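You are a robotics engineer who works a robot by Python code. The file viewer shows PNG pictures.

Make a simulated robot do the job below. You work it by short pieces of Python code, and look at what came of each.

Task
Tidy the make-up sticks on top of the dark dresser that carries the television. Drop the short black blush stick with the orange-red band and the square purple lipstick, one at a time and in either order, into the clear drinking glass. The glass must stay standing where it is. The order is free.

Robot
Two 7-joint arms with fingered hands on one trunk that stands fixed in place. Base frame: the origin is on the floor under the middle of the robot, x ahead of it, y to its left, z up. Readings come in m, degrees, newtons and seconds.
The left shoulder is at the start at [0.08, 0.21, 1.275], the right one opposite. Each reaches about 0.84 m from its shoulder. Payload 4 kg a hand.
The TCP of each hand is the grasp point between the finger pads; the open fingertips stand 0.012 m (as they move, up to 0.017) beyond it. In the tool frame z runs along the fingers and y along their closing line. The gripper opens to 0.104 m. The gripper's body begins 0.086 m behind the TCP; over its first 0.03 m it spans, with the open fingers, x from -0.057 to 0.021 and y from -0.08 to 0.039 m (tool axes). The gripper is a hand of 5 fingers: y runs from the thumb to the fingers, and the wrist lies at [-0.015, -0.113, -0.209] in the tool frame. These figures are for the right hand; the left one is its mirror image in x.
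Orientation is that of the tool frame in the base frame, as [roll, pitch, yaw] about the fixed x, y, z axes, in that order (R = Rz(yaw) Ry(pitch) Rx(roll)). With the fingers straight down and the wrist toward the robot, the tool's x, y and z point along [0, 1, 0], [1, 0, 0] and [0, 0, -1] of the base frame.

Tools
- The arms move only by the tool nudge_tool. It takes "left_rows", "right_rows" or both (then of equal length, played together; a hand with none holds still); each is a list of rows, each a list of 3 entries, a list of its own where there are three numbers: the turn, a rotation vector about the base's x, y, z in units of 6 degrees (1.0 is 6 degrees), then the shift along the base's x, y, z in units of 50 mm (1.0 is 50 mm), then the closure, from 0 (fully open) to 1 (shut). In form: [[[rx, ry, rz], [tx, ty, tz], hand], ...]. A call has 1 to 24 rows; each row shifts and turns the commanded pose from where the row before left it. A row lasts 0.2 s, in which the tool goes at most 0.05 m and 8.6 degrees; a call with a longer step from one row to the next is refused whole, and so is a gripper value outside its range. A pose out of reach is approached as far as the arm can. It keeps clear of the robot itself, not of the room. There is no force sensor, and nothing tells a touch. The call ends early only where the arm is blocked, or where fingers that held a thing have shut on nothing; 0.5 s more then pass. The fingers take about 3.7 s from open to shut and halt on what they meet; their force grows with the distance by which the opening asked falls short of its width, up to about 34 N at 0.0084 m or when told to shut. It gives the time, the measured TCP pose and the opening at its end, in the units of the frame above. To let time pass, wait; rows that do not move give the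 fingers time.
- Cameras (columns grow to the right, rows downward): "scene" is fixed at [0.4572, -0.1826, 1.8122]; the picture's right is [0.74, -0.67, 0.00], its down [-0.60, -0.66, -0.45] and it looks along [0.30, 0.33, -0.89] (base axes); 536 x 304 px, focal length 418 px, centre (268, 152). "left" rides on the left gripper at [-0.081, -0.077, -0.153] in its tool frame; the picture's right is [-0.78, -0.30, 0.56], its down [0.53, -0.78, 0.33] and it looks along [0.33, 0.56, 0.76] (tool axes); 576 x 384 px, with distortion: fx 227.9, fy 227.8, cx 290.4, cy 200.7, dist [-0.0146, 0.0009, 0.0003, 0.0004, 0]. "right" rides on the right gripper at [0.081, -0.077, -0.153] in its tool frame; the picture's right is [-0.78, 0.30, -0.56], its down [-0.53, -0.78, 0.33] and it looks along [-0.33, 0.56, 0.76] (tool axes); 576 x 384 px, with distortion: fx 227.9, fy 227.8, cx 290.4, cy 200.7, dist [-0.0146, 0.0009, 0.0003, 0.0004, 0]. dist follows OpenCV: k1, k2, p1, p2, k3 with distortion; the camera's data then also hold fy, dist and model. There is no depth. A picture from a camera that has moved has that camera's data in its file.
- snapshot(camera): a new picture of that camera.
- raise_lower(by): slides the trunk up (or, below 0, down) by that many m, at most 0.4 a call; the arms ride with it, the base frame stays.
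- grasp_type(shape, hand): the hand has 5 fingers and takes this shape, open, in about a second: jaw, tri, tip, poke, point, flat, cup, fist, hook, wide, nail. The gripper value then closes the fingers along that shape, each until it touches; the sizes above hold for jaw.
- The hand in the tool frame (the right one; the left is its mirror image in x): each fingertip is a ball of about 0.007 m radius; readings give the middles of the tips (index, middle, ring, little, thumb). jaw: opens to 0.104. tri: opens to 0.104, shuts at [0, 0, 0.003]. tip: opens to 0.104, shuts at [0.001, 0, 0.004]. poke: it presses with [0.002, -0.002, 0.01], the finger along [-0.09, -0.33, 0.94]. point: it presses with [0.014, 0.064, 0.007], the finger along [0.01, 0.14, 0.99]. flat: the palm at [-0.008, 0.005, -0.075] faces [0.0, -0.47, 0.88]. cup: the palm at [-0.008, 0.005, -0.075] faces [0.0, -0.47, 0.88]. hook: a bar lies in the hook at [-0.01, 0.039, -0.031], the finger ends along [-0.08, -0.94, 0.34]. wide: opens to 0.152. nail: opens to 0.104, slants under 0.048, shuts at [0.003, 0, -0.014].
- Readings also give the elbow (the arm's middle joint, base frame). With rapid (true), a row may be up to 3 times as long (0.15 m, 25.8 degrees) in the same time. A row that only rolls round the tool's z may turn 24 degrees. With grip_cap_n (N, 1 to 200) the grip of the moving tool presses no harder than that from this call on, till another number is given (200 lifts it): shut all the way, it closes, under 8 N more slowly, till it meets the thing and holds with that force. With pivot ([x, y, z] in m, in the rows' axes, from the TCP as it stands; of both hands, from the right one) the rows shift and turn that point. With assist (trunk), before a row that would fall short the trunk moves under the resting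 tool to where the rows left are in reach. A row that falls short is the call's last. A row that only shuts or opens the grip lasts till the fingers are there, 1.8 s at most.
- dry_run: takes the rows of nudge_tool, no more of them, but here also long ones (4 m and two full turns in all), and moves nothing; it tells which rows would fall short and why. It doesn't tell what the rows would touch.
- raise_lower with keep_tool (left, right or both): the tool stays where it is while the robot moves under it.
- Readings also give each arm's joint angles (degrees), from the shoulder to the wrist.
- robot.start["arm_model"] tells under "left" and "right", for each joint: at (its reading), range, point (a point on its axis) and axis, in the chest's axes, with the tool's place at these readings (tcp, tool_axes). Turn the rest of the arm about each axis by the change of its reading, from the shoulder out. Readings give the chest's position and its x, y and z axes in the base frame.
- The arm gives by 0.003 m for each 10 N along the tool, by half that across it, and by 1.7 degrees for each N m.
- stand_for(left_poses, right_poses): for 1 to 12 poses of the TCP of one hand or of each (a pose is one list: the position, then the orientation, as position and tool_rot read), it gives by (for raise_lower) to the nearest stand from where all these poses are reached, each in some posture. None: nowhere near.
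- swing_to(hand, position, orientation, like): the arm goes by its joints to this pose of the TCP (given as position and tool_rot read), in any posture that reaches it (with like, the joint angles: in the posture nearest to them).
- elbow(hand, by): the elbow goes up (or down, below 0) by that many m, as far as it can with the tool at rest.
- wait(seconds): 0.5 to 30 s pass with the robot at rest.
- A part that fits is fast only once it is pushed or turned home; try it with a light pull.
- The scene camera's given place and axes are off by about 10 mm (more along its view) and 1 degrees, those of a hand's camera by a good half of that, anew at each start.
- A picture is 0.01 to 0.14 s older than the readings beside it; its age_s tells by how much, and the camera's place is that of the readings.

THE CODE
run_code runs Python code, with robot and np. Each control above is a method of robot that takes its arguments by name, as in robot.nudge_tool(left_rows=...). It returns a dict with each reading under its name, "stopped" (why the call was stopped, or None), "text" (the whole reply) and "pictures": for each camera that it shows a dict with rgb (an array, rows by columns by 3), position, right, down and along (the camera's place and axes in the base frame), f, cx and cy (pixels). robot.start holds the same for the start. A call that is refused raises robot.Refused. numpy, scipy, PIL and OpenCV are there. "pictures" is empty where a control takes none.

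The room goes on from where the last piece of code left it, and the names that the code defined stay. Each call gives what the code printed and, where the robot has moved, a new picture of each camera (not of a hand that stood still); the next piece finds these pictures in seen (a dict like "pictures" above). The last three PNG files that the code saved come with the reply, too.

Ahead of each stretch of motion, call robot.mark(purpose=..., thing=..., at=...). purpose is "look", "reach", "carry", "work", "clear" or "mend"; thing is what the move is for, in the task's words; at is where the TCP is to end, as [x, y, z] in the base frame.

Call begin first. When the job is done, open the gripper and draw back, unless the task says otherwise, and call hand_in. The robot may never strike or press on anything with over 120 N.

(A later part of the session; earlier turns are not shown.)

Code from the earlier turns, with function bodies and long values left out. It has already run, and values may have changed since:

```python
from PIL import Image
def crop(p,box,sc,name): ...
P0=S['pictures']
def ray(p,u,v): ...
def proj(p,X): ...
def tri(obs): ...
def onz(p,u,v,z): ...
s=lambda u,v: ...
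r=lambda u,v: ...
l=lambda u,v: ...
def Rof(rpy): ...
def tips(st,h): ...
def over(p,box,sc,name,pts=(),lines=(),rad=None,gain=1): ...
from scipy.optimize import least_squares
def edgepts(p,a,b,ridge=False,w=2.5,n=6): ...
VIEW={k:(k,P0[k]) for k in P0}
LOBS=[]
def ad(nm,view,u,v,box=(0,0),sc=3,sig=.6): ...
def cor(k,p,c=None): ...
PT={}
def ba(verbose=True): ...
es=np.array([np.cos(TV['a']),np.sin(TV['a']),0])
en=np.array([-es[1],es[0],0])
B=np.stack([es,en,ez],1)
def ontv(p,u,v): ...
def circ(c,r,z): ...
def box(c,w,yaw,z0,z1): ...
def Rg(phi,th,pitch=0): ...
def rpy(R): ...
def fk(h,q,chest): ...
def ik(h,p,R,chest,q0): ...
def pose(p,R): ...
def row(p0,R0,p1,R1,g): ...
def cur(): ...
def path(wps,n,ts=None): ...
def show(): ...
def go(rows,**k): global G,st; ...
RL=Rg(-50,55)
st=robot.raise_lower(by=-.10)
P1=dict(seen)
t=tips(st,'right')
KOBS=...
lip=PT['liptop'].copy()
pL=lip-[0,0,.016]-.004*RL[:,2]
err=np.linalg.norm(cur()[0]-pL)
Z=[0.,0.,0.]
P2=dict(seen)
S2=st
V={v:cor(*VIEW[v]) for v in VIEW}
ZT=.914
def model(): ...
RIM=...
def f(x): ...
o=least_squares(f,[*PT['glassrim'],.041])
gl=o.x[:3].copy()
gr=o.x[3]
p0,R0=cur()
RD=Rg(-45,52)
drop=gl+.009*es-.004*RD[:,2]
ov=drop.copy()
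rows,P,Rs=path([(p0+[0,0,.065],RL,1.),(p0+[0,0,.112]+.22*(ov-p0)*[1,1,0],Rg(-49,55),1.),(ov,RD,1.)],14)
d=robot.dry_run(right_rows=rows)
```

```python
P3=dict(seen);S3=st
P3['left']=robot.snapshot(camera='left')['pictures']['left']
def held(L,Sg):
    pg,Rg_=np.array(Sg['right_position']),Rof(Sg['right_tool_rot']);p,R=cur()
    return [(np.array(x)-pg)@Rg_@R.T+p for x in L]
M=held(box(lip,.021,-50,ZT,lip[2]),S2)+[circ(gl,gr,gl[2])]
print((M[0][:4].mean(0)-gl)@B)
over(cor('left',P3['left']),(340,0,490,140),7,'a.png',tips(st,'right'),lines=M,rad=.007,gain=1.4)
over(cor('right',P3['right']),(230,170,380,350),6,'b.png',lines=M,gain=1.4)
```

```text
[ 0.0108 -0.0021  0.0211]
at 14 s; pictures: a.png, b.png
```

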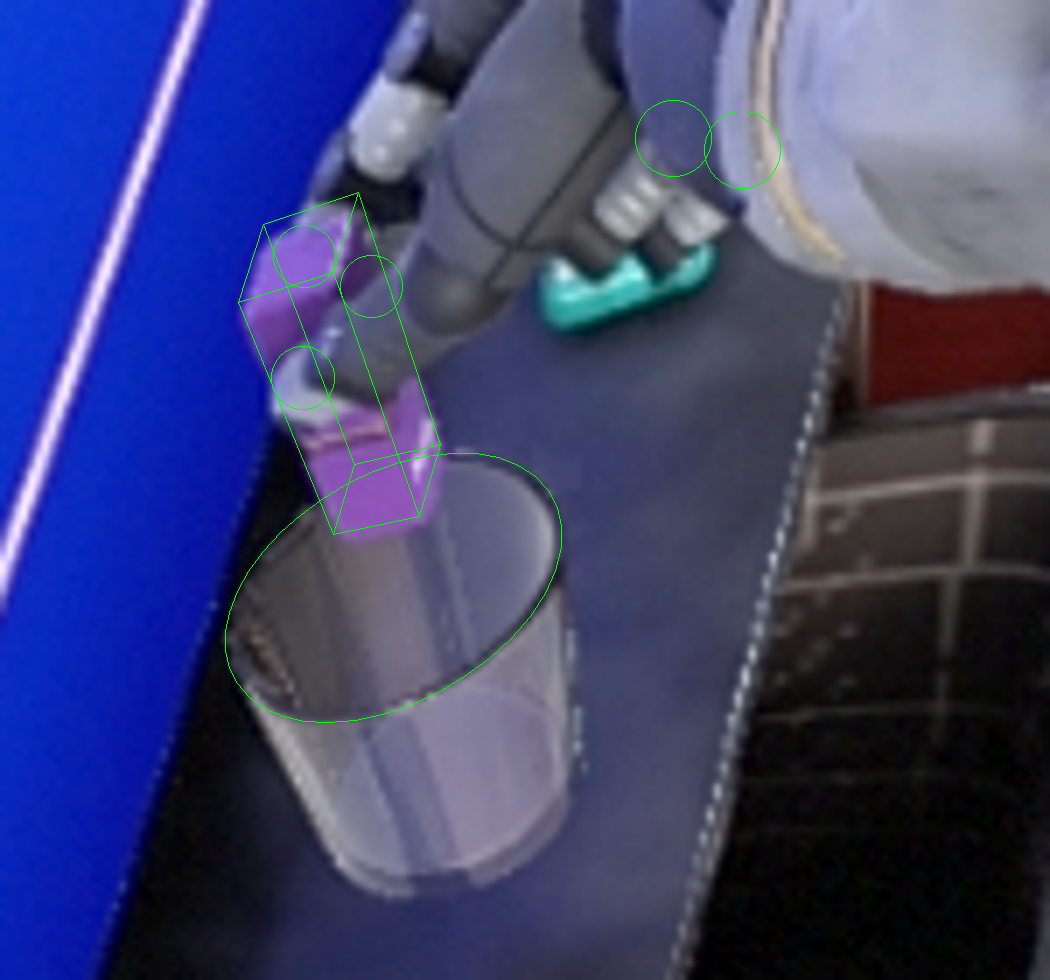

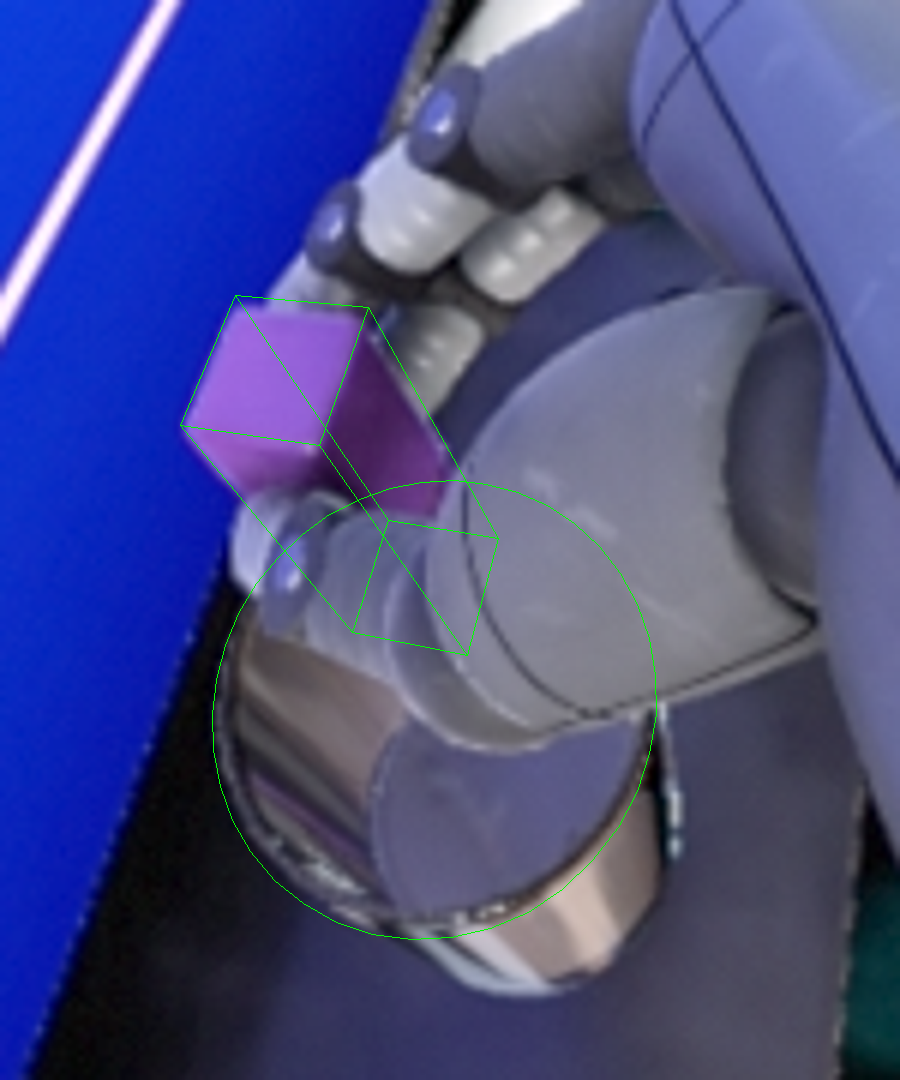

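```python
robot.mark(purpose='carry',thing='square purple lipstick',at=drop.tolist())
rows,P,Rs=path([(drop,RD,1.)],5);go(rows)
print((cur()[0]-drop))
if not st['stopped'] and np.linalg.norm(cur()[0]-drop)<.005:
    robot.mark(purpose='clear',thing='square purple lipstick',at=drop.tolist())
    go([[Z,Z,.58]])
    P4={k:robot.snapshot(camera=k)['pictures'][k] for k in('left','right')}
    over(cor('left',P4['left']),(340,0,490,140),7,'a.png',lines=[circ(gl,gr,gl[2])],gain=1.4)
    over(cor('right',P4['right']),(230,170,380,350),6,'b.png',gain=1.4)
```

```text
{'stopped': None, 'clock': 15.7, 'right_position': [0.8229, 0.0051, 1.0347], 'right_tool_rot': [-179.9, -52.3, 44.7], 'right_width': 0.0138, 'right_fingertips': [[0.0083, 0.0127, 0.0053], [-0.0089, 0.0138, 0.004], [-0.0255, -0.0044, -0.0662], [-0.0367, -0.0049, -0.0712], [0.0007, -0.0175, 0.0035]], 'right_joint angles': [-13.2, 71.4, -15.9, 33.6, -9.7, -47.4, 93.4], 'left_position': [0.5663, 0.2163, 1.2051], 'chest position': [0.0041, 0.0007, 1.1757]}
[-0.001   0.0003  0.0009]
{'stopped': None, 'clock': 17.4, 'right_position': [0.8229, 0.0049, 1.0347], 'right_tool_rot': [-179.9, -52.3, 44.7], 'right_width': 0.0433, 'right_fingertips': [[0.0082, 0.0282, 0.0041], [-0.0098, 0.0295, 0.0042], [-0.0255, -0.0062, -0.0562], [-0.0368, -0.0085, -0.0623], [-0.0004, -0.0294, 0.0028]], 'right_joint angles': [-13.2, 71.3, -15.9, 33.7, -9.7, -47.4, 93.4], 'left_position': [0.5664, 0.2162, 1.205], 'chest position': [0.0042, 0.0006, 1.1757]}
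at 17 s; pictures: scene, right, a.png, b.png
```

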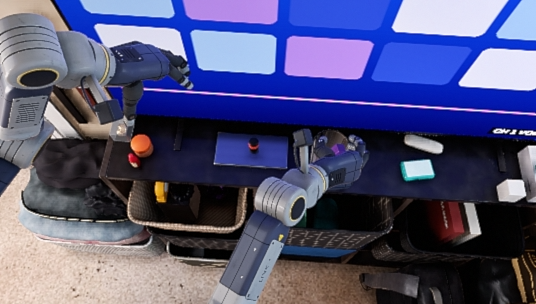

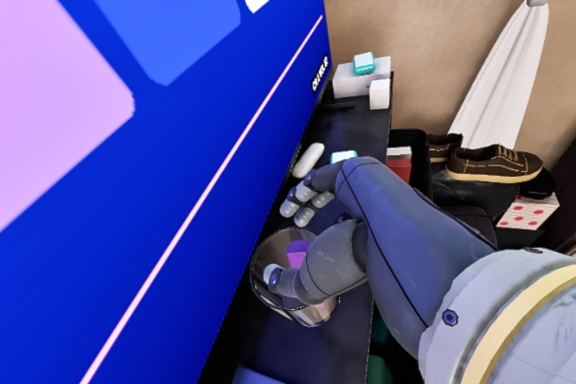

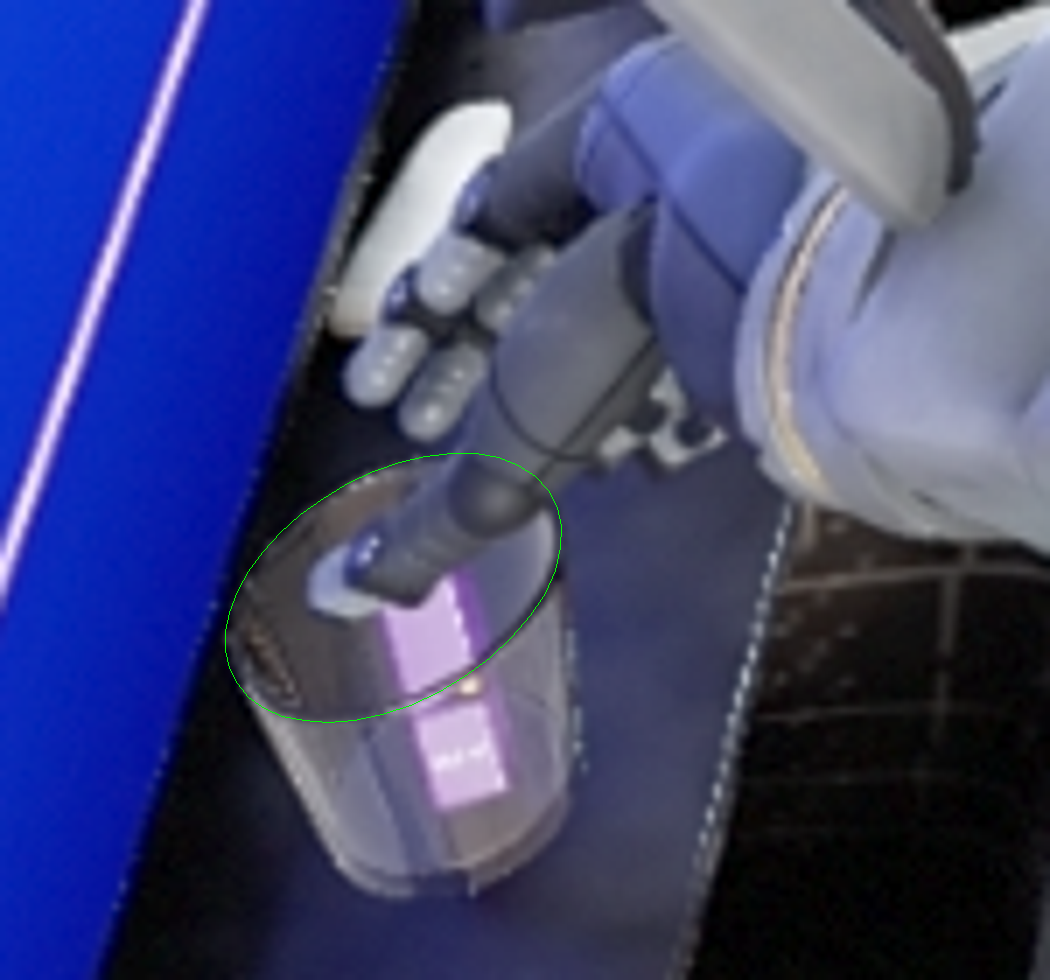

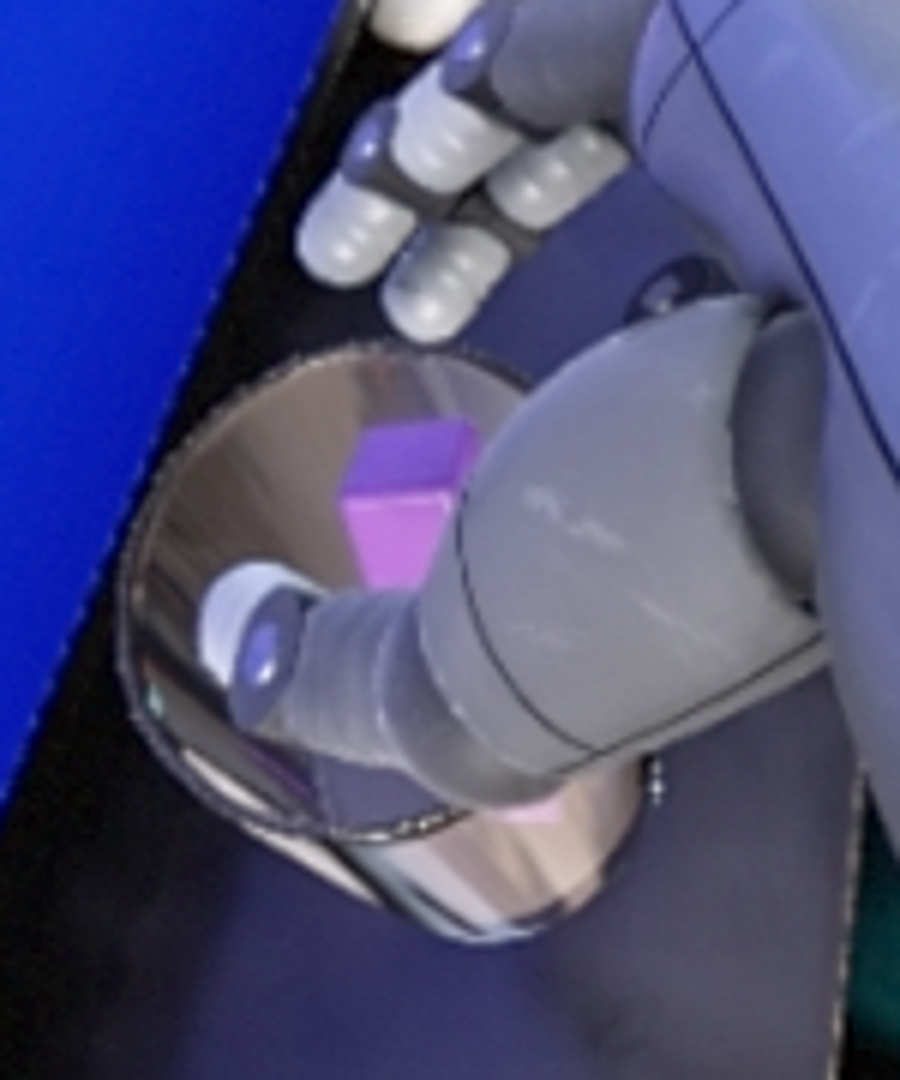

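```python
bl=np.array([.7133,.1452,.9635])
RB=Rg(-35,42);pB=bl-[0,0,.014]-.004*RB[:,2]
p0,R0=cur()
w1=p0-.03*es-.006*en+[0,0,.014]
w2=p0-.125*es-.02*en+[0,0,.006]
w3=pB-.05*RB[:,2]
rows,P,Rs=path([(w1,Rg(-44,51),.56),(w2,Rg(-38,45),.52),(w3,RB,.5),(pB,RB,.5)],16)
print(P@B)
robot.mark(purpose='reach',thing='short black blush stick with the orange-red band',at=pB.tolist())
d=robot.dry_run(right_rows=rows);print(d['text'])
if 'every row' in d['text']:
    go(rows);print(cur()[0]-pB)
    P5={k:robot.snapshot(camera=k)['pictures'][k] for k in('left','right','scene')}
    M=[circ(bl,.0115,bl[2]),circ(bl,.0115,.918),circ(gl,gr,gl[2])]
    over(cor('left',P5['left']),(320,50,470,230),6,'a.png',tips(st,'right'),lines=M,rad=.007,gain=1.4)
    over(cor('right',P5['right']),(200,100,380,320),5,'b.png',tips(st,'right'),lines=M,rad=.007,gain=1.4)
    over(cor('scene',P5['scene']),(210,110,370,200),9,'c.png',tips(st,'right'),lines=M,rad=.007,gain=1.4)
```

```text
[[0.5787 0.5851 1.0347]
 [0.5735 0.5839 1.0381]
 [0.5649 0.5822 1.0435]
 [0.5531 0.5799 1.0482]
 [0.5381 0.5772 1.0486]
 [0.5197 0.5737 1.0479]
 [0.499  0.57   1.0465]
 [0.4778 0.5669 1.0444]
 [0.4583 0.5651 1.0416]
 [0.4409 0.5654 1.0346]
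 [0.4244 0.5669 1.0184]
 [0.4124 0.5693 1.0002]
 [0.4073 0.5726 0.9857]
 [0.4047 0.5805 0.9739]
 [0.4032 0.5904 0.9642]
 [0.4026 0.5989 0.9569]
 [0.4025 0.6042 0.9525]]
every row is in reach
right fingertips at the last pose, as now bent (base frame): [[0.742, 0.133, 0.953], [0.735, 0.123, 0.942], [0.675, 0.1, 0.976], [0.667, 0.091, 0.972], [0.69, 0.162, 0.948]]
{'stopped': None, 'clock': 21.1, 'right_position': [0.7134, 0.1431, 0.9524], 'right_tool_rot': [-179.8, -41.9, 55.2], 'right_width': 0.0511, 'right_fingertips': [[0.0079, 0.0323, 0.0042], [-0.0088, 0.0328, 0.0042], [-0.0253, -0.0064, -0.0551], [-0.0368, -0.0085, -0.0623], [0.0005, -0.0336, 0.0031]], 'right_joint angles': [-25.1, 61.5, -21.8, 43.5, -12.0, -58.1, 95.5], 'left_position': [0.5663, 0.2164, 1.205], 'chest position': [0.0038, 0.001, 1.1757]}
[ 0.0016  0.0001 -0.0001]
at 21 s; pictures: scene, right, a.png, b.png, c.png
```

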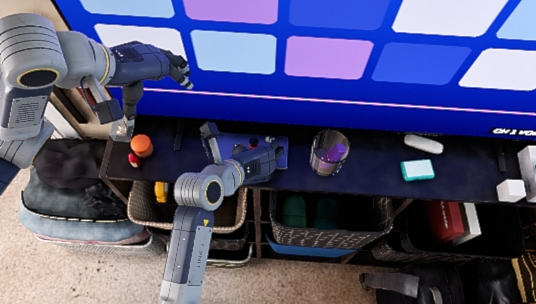

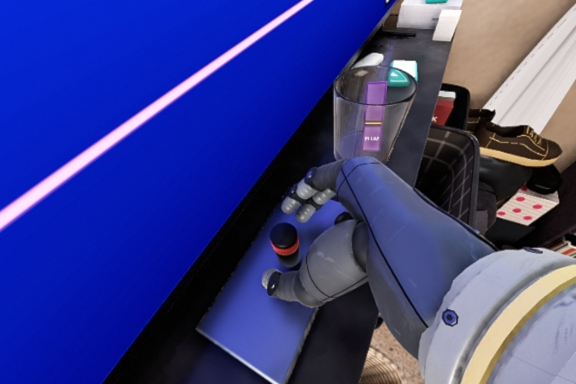

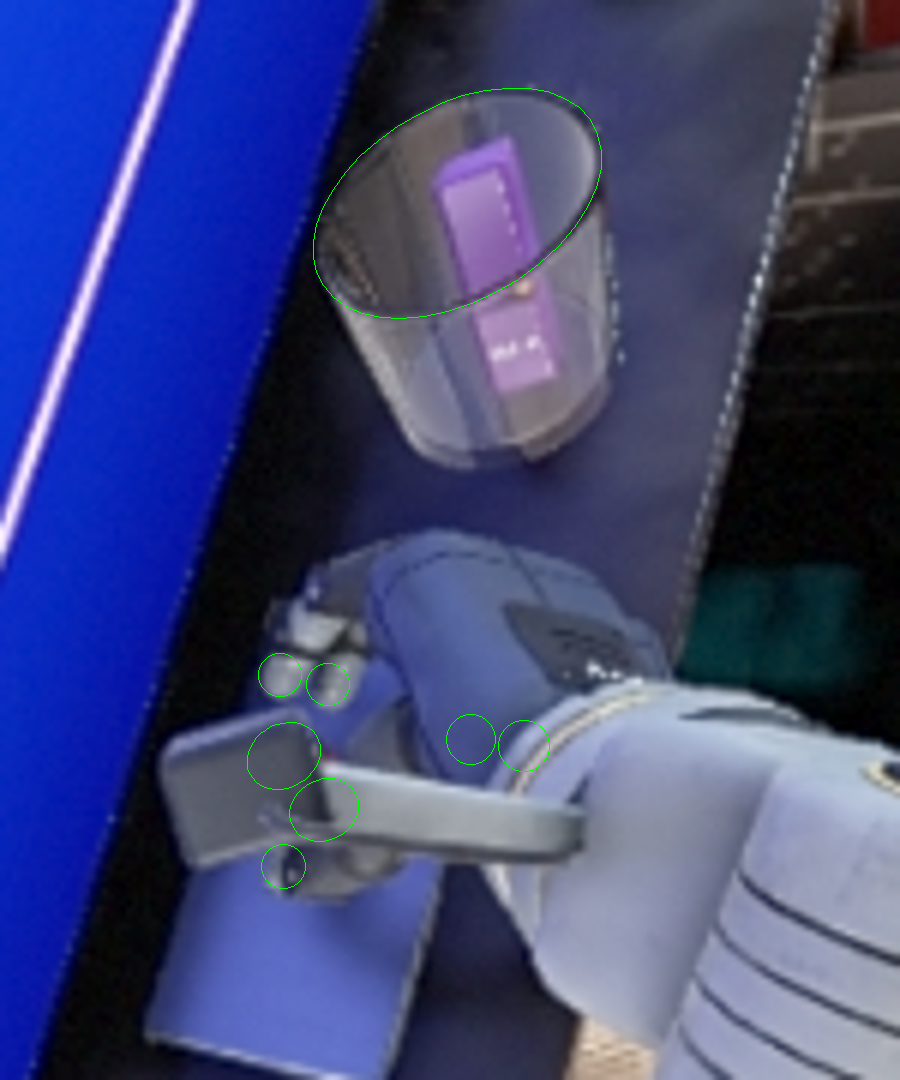

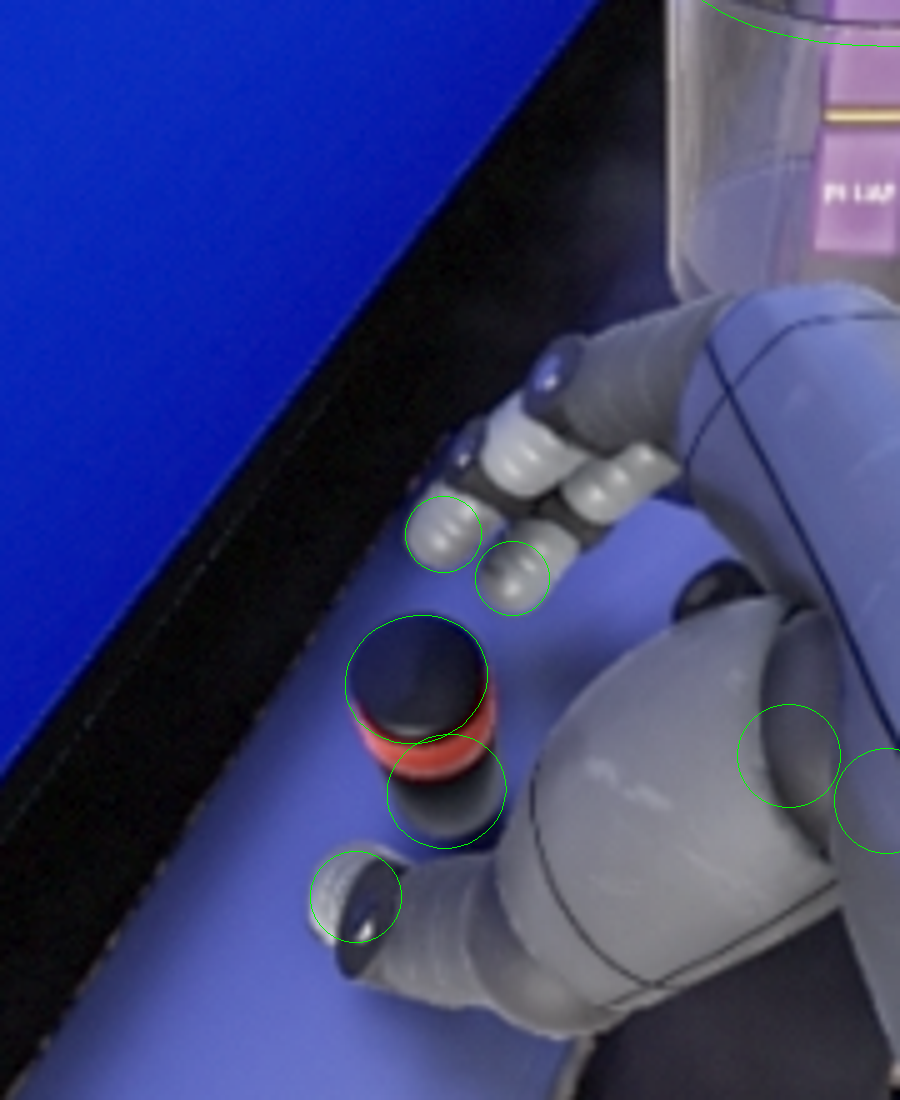

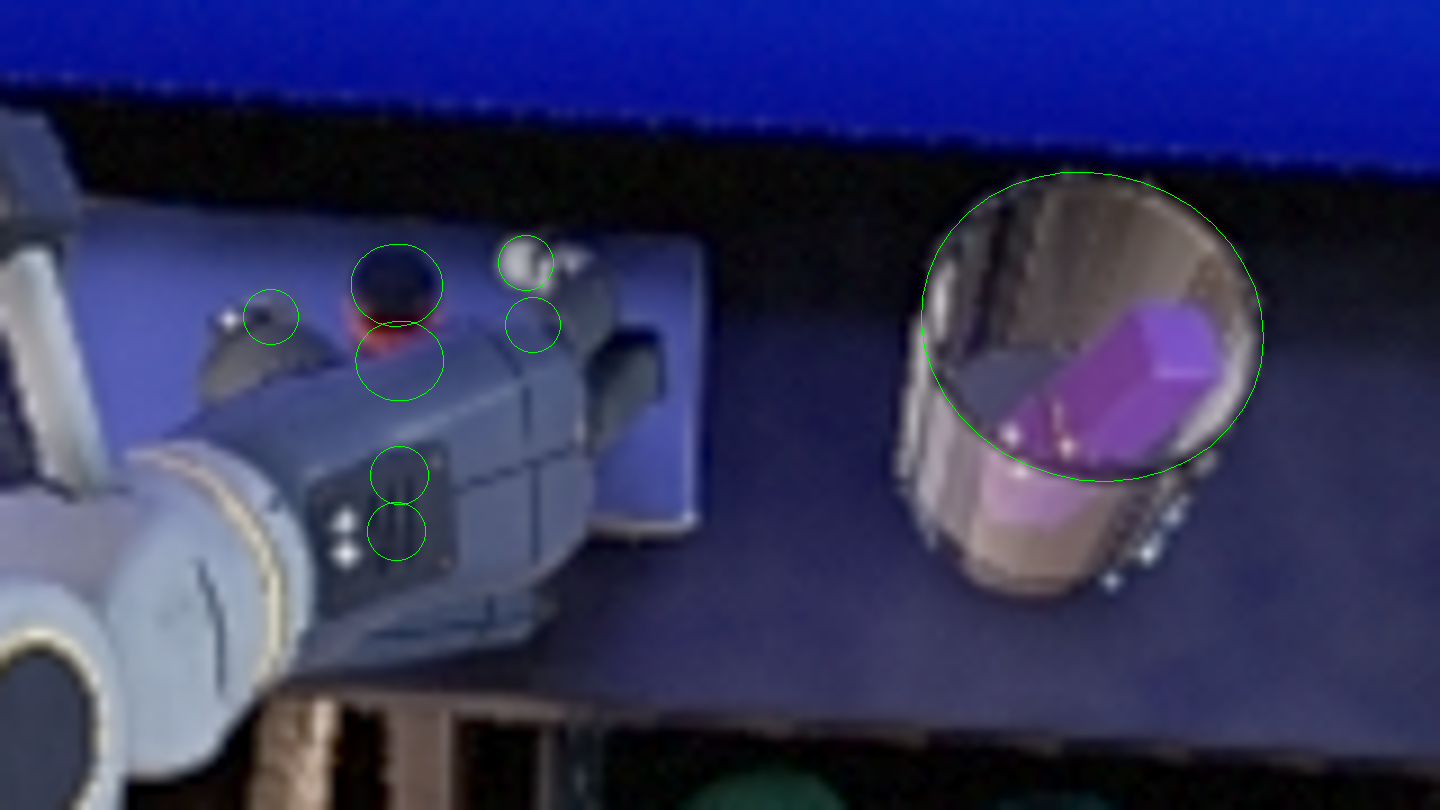

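```python
L5,S5=cor('left',P5['left']),cor('scene',P5['scene'])
for nm,a,b in[('top',(476,160),(1180,338)),('foot left edge mid',(527,387),(985,480))]:
    X,e=tri([(L5,320+a[0]/6,50+a[1]/6),(S5,210+b[0]/9,110+b[1]/9)]);print(nm,(X-gl)@B,e)
robot.mark(purpose='reach',thing='short black blush stick with the orange-red band',at=pB.tolist())
go([[Z,Z,1.],[Z,Z,1.]],grip_cap_n=9)
S6=st
P6={k:robot.snapshot(camera=k)['pictures'][k] for k in('right','scene')}
over(cor('right',P6['right']),(230,170,350,310),7,'b.png',tips(st,'right'),lines=M,rad=.007,gain=1.4)
over(cor('scene',P6['scene']),(210,110,370,200),9,'c.png',gain=1.4)
```

```text
top [ 0.0219 -0.0001 -0.0072] [0.0011, 0.0011]
foot left edge mid [-0.017  -0.0137 -0.0692] [0.0012, 0.0012]
{'stopped': None, 'clock': 23.8, 'right_position': [0.7136, 0.1432, 0.9525], 'right_tool_rot': [179.9, -41.9, 55.2], 'right_width': 0.0164, 'right_fingertips': [[0.0087, 0.0123, 0.0034], [-0.0084, 0.0149, 0.0028], [-0.0253, -0.0059, -0.0611], [-0.0362, -0.0071, -0.0668], [-0.0005, -0.017, 0.0032]], 'right_joint angles': [-25.1, 61.5, -21.8, 43.5, -12.0, -58.1, 95.5], 'left_position': [0.5664, 0.2165, 1.205], 'chest position': [0.0039, 0.001, 1.1757]}
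at 24 s; pictures: scene, right, b.png, c.png
```

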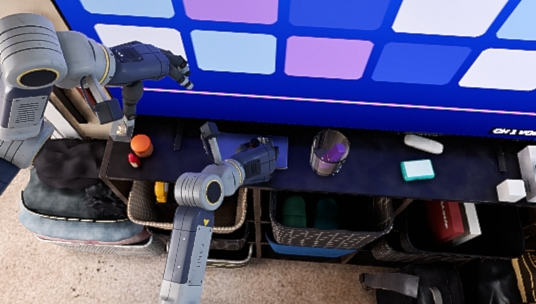

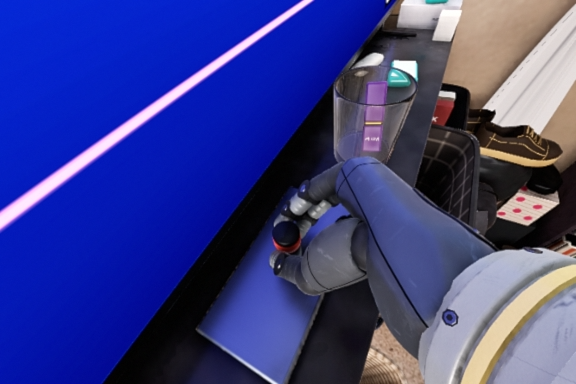

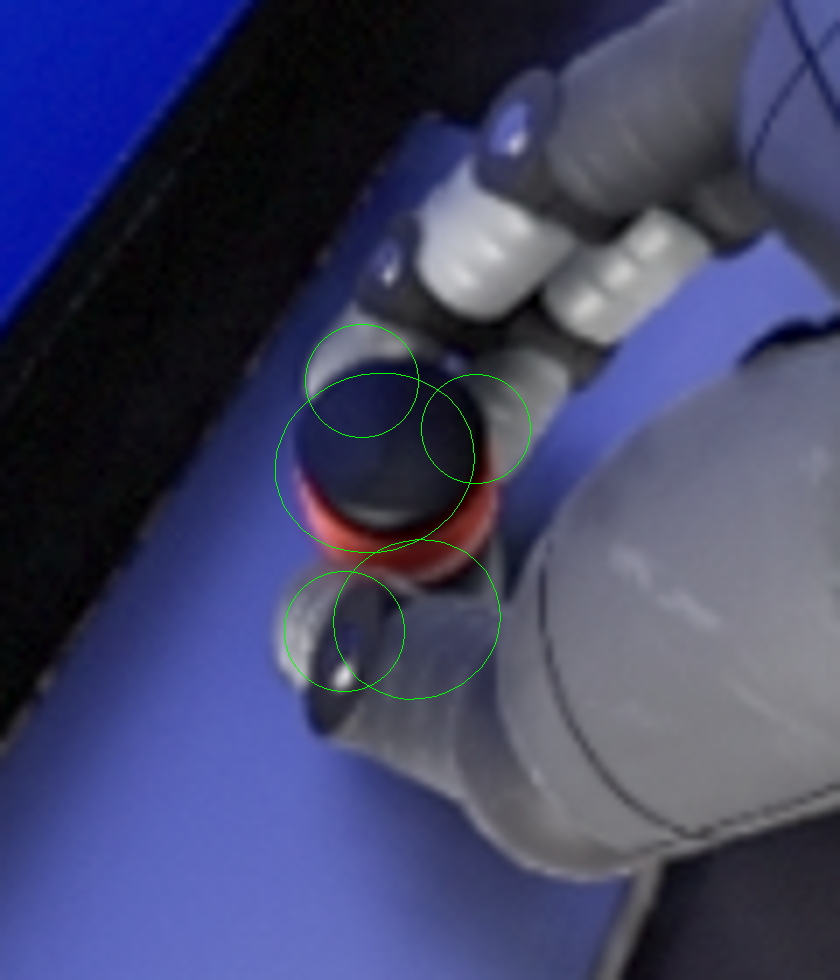

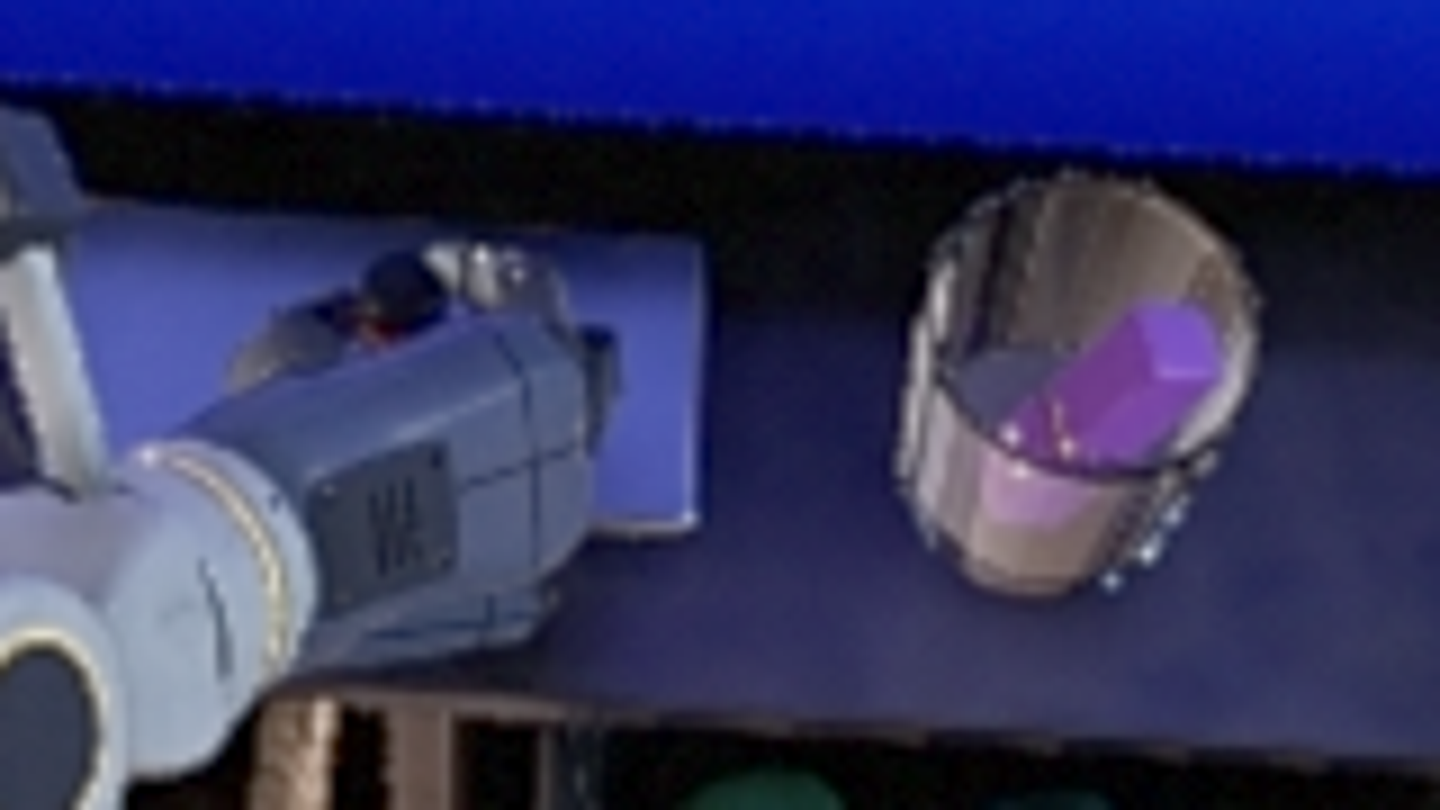

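```python
p0,R0=cur()
RD2=Rg(-37,46)
loc=np.array([0,-.001,.003])
drop2=gl-.011*es+.011*en-RD2@loc;drop2[2]=gl[2]+.028
ov=drop2.copy();ov[2]=gl[2]+.035+.018
robot.mark(purpose='carry',thing='short black blush stick with the orange-red band',at=drop2.tolist())
rows,P,Rs=path([(p0+[0,0,.03]+.002*es-.002*en,RB,1.),(p0+[0,0,.09]+.04*es-.008*en,Rg(-35.5,43),1.),(p0+[0,0,.107]+.09*es-.008*en,Rg(-36,44.5),1.),(ov,RD2,1.)],14)
print(P@B)
print(ik('right',ov,RD2,np.array(st['chest position']),np.array(st['right_joint angles'])))
d=robot.dry_run(right_rows=rows);print(d['text'])
if 'every row' in d['text']:
    go(rows)
    P7={k:robot.snapshot(camera=k)['pictures'][k] for k in('left','right')}
    M=held([circ(bl+[.001,-.001,0],.0115,bl[2]),circ(bl+[.001,-.001,0],.0115,.918)],S6)+[circ(gl,gr,gl[2])]
    print((M[1].mean(0)-gl)@B)
    over(cor('left',P7['left']),(340,0,490,140),7,'a.png',lines=M,gain=1.4)
    over(cor('right',P7['right']),(230,170,380,350),6,'b.png',lines=M,gain=1.4)
```

```text
[[0.4036 0.6057 0.9525]
 [0.4037 0.6053 0.9591]
 [0.4044 0.6046 0.97  ]
 [0.4058 0.6036 0.9837]
 [0.4106 0.6019 1.0003]
 [0.4209 0.5997 1.0188]
 [0.435  0.598  1.0355]
 [0.4508 0.5977 1.0468]
 [0.4714 0.5977 1.0556]
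 [0.4927 0.5977 1.0595]
 [0.5117 0.5977 1.0594]
 [0.5288 0.5977 1.0591]
 [0.5433 0.5978 1.0584]
 [0.5542 0.5978 1.0575]
 [0.5608 0.5978 1.0568]]
(array([-14.7354,  80.2898, -14.6144,  23.2235,  -0.7782, -48.3374,
        78.1503]), np.float64(0.0008473384211947376))
every row is in reach
right fingertips at the last pose, as now bent (base frame): [[0.834, 0.026, 1.058], [0.828, 0.014, 1.046], [0.777, -0.019, 1.079], [0.769, -0.028, 1.076], [0.807, 0.038, 1.053]]
{'stopped': None, 'clock': 27.1, 'right_position': [0.819, 0.0262, 1.0543], 'right_tool_rot': [-179.5, -45.9, 52.8], 'right_width': 0.0144, 'right_fingertips': [[0.0087, 0.0123, 0.0034], [-0.0087, 0.0152, 0.0037], [-0.0251, -0.0047, -0.0661], [-0.0371, -0.005, -0.0713], [-0.0005, -0.017, 0.0032]], 'right_joint angles': [-14.7, 79.3, -13.4, 25.6, -1.4, -49.8, 77.4], 'left_position': [0.5664, 0.2162, 1.2051], 'chest position': [0.0043, 0.0006, 1.1757]}
[-0.0102  0.0123  0.0162]
at 27 s; pictures: scene, right, a.png, b.png
```

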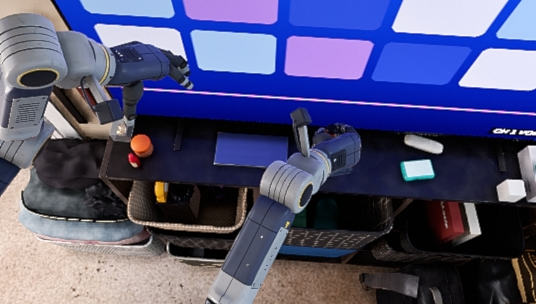

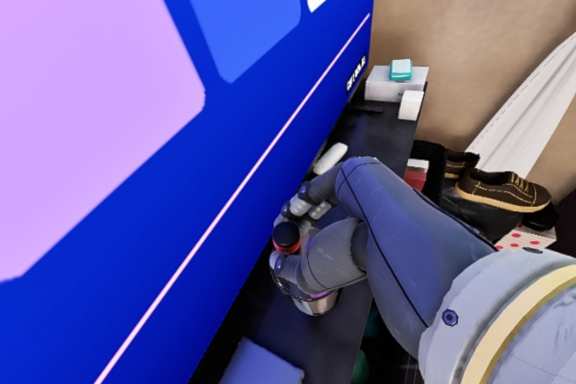

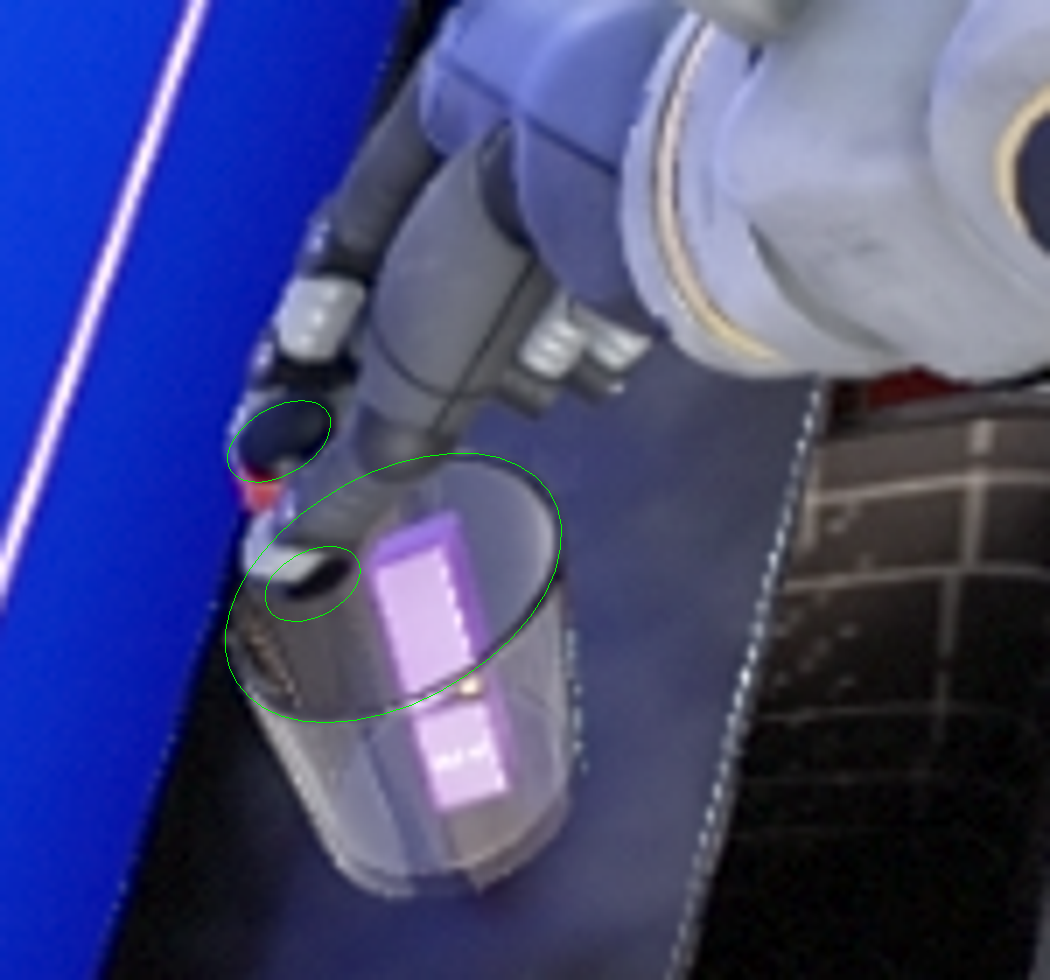

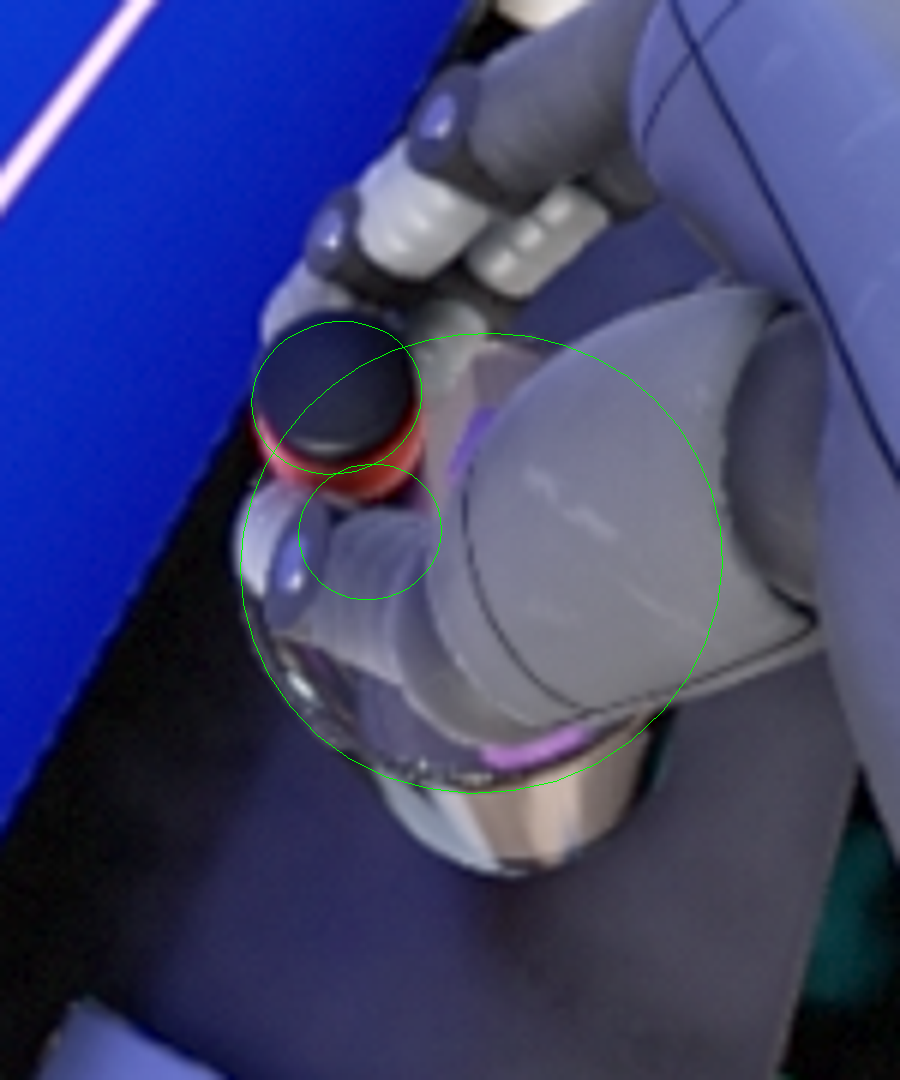

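```python
robot.mark(purpose='carry',thing='short black blush stick with the orange-red band',at=drop2.tolist())
rows,P,Rs=path([(drop2,RD2,1.)],4);go(rows)
print((cur()[0]-drop2))
if not st['stopped'] and np.linalg.norm(cur()[0]-drop2)<.005:
    robot.mark(purpose='clear',thing='short black blush stick with the orange-red band',at=drop2.tolist())
    go([[Z,Z,.56]])
    P8={k:robot.snapshot(camera=k)['pictures'][k] for k in('left','right')}
    over(cor('left',P8['left']),(340,0,490,140),7,'a.png',lines=[circ(gl,gr,gl[2])],gain=1.4)
    over(cor('right',P8['right']),(230,170,380,350),6,'b.png',gain=1.4)
```

```text
{'stopped': None, 'clock': 28.4, 'right_position': [0.8202, 0.0275, 1.0327], 'right_tool_rot': [179.5, -46.1, 53.1], 'right_width': 0.0144, 'right_fingertips': [[0.0087, 0.0123, 0.0034], [-0.0087, 0.0152, 0.0037], [-0.0251, -0.0047, -0.0661], [-0.0371, -0.005, -0.0713], [-0.0005, -0.017, 0.0032]], 'right_joint angles': [-14.8, 76.5, -13.9, 26.5, -2.9, -47.6, 79.5], 'left_position': [0.5664, 0.2163, 1.205], 'chest position': [0.0043, 0.0007, 1.1757]}
[0.0009 0.0009 0.0009]
{'stopped': None, 'clock': 30.1, 'right_position': [0.8199, 0.0277, 1.0324], 'right_tool_rot': [179.5, -46.1, 53.1], 'right_width': 0.0454, 'right_fingertips': [[0.0073, 0.0296, 0.0042], [-0.0091, 0.03, 0.0045], [-0.0253, -0.006, -0.0569], [-0.0369, -0.0063, -0.064], [-0.0002, -0.0305, 0.0033]], 'right_joint angles': [-14.8, 76.4, -13.9, 26.5, -3.0, -47.6, 79.5], 'left_position': [0.5664, 0.2163, 1.205], 'chest position': [0.0042, 0.0007, 1.1757]}
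at 30 s; pictures: scene, right, a.png, b.png
```

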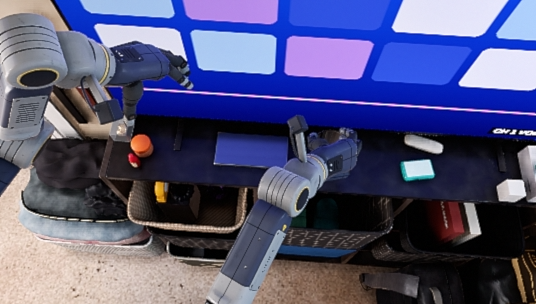

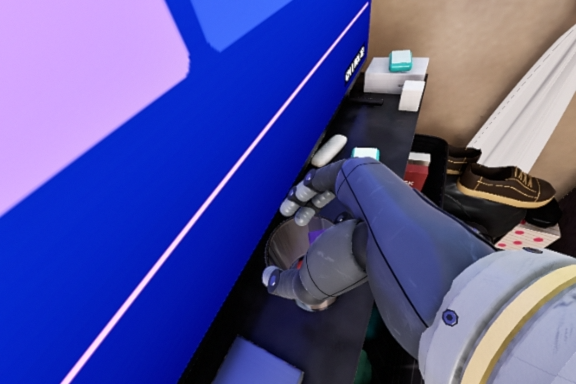

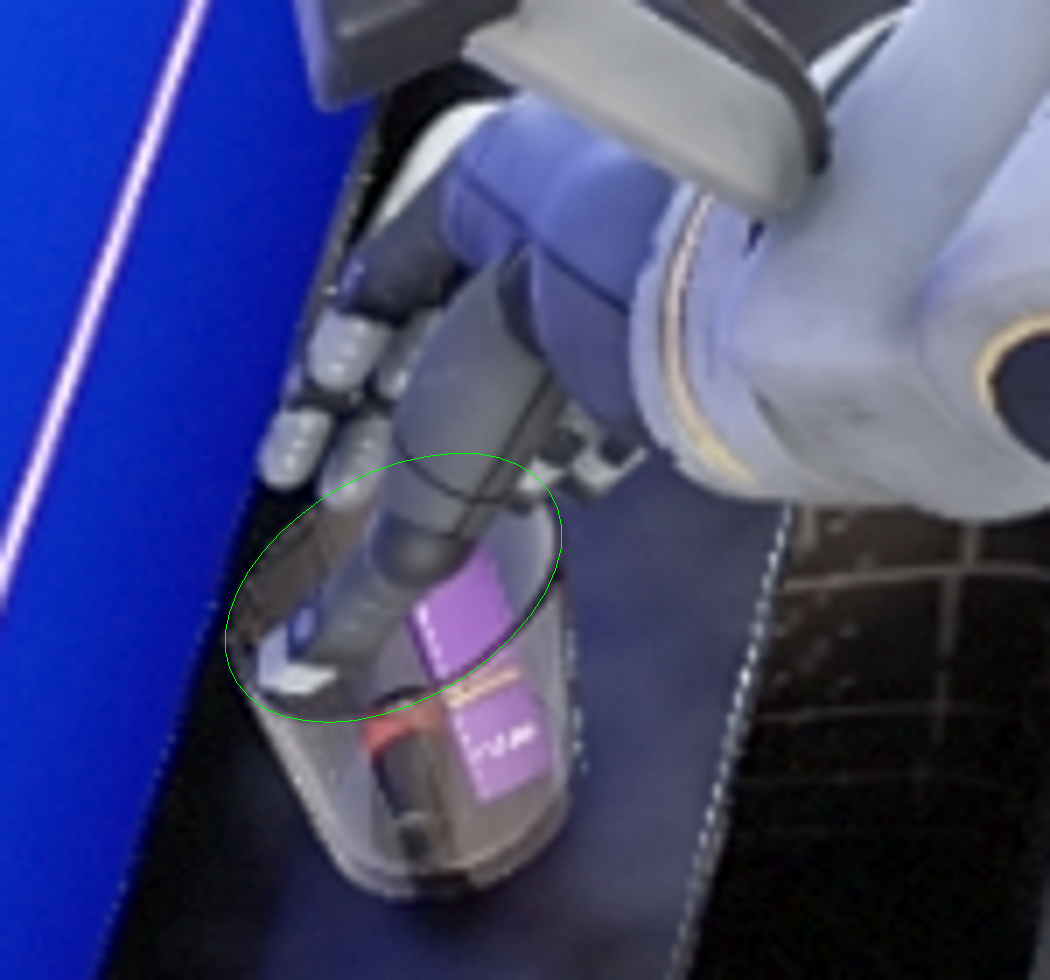

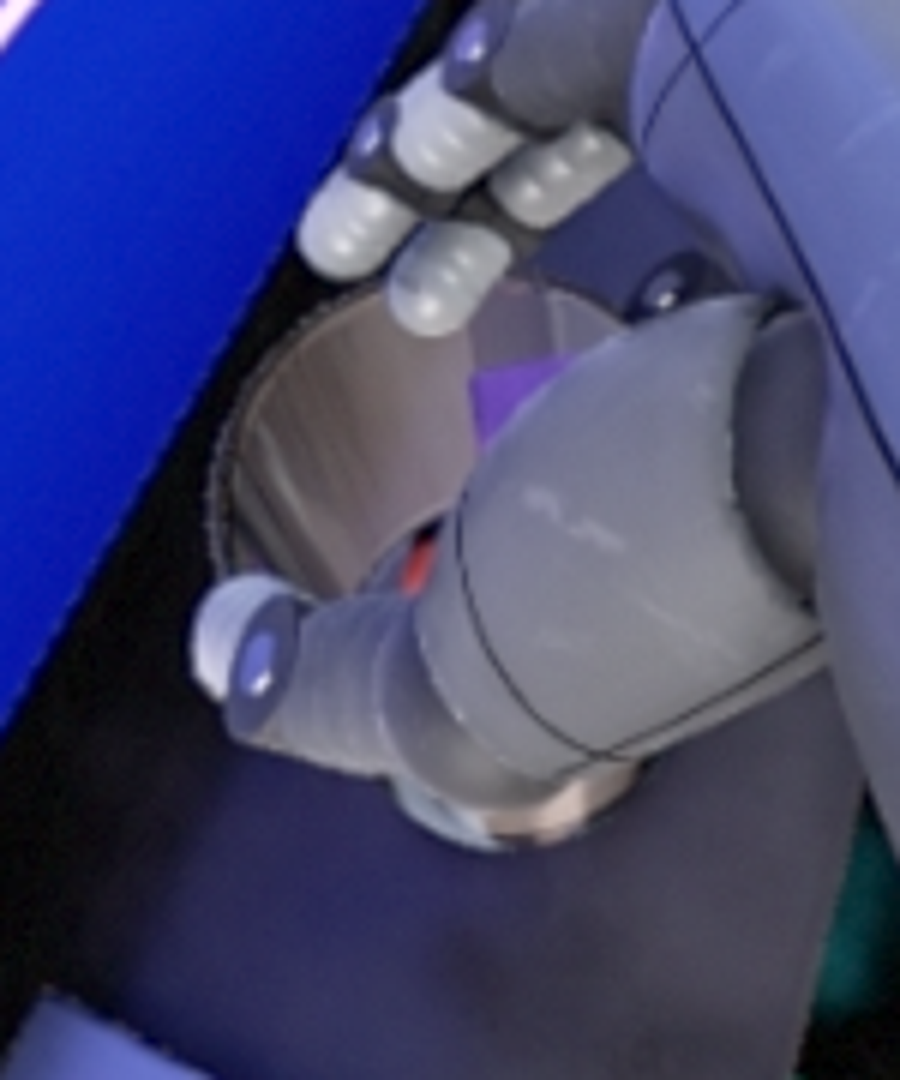

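```python
p0,R0=cur()
end=p0-.19*en-.01*es+[0,0,.07]
robot.mark(purpose='clear',thing='clear drinking glass',at=end.tolist())
rows,P,Rs=path([(p0-.03*en+[0,0,.03],RD2,.45),(end,RD2,0.)],11)
d=robot.dry_run(right_rows=rows);print(d['text'])
if 'every row' in d['text']:
    go(rows)
    P9={k:robot.snapshot(camera=k)['pictures'][k] for k in('left','right','scene')}
    M=[circ(gl,gr,gl[2])]
    over(cor('left',P9['left']),(340,0,490,140),7,'a.png',lines=M,gain=1.4)
    a=over(cor('scene',P0['scene']),(95,105,536,210),3,None,gain=1.4);b=over(cor('scene',P9['scene']),(95,105,536,210),3,None,gain=1.4)
    Image.fromarray(np.vstack([a,b,np.clip(3*np.abs(np.array(a,int)-np.array(b,int)),0,255).astype(np.uint8)])).save('b.png')
    over(cor('scene',P9['scene']),(295,118,365,188),12,'c.png',lines=M,gain=1.4)
```

```text
every row is in reach
right fingertips at the last pose, as now bent (base frame): [[0.707, -0.112, 1.105], [0.7, -0.122, 1.093], [0.638, -0.144, 1.124], [0.63, -0.153, 1.12], [0.654, -0.081, 1.101]]
{'stopped': None, 'clock': 33.3, 'right_position': [0.6784, -0.0986, 1.1043], 'right_tool_rot': [-179.7, -46.1, 52.9], 'right_width': 0.1026, 'right_fingertips': [[0.0086, 0.059, 0.0033], [-0.0096, 0.0575, 0.0033], [-0.0246, -0.0066, -0.0548], [-0.0368, -0.0083, -0.0624], [0.0004, -0.0594, 0.0017]], 'right_joint angles': [1.0, 57.2, -11.4, 85.0, 6.7, -84.8, 66.5], 'left_position': [0.5663, 0.2158, 1.2051], 'chest position': [0.0038, 0.0002, 1.1755]}
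at 33 s; pictures: scene, right, a.png, b.png, c.png
```

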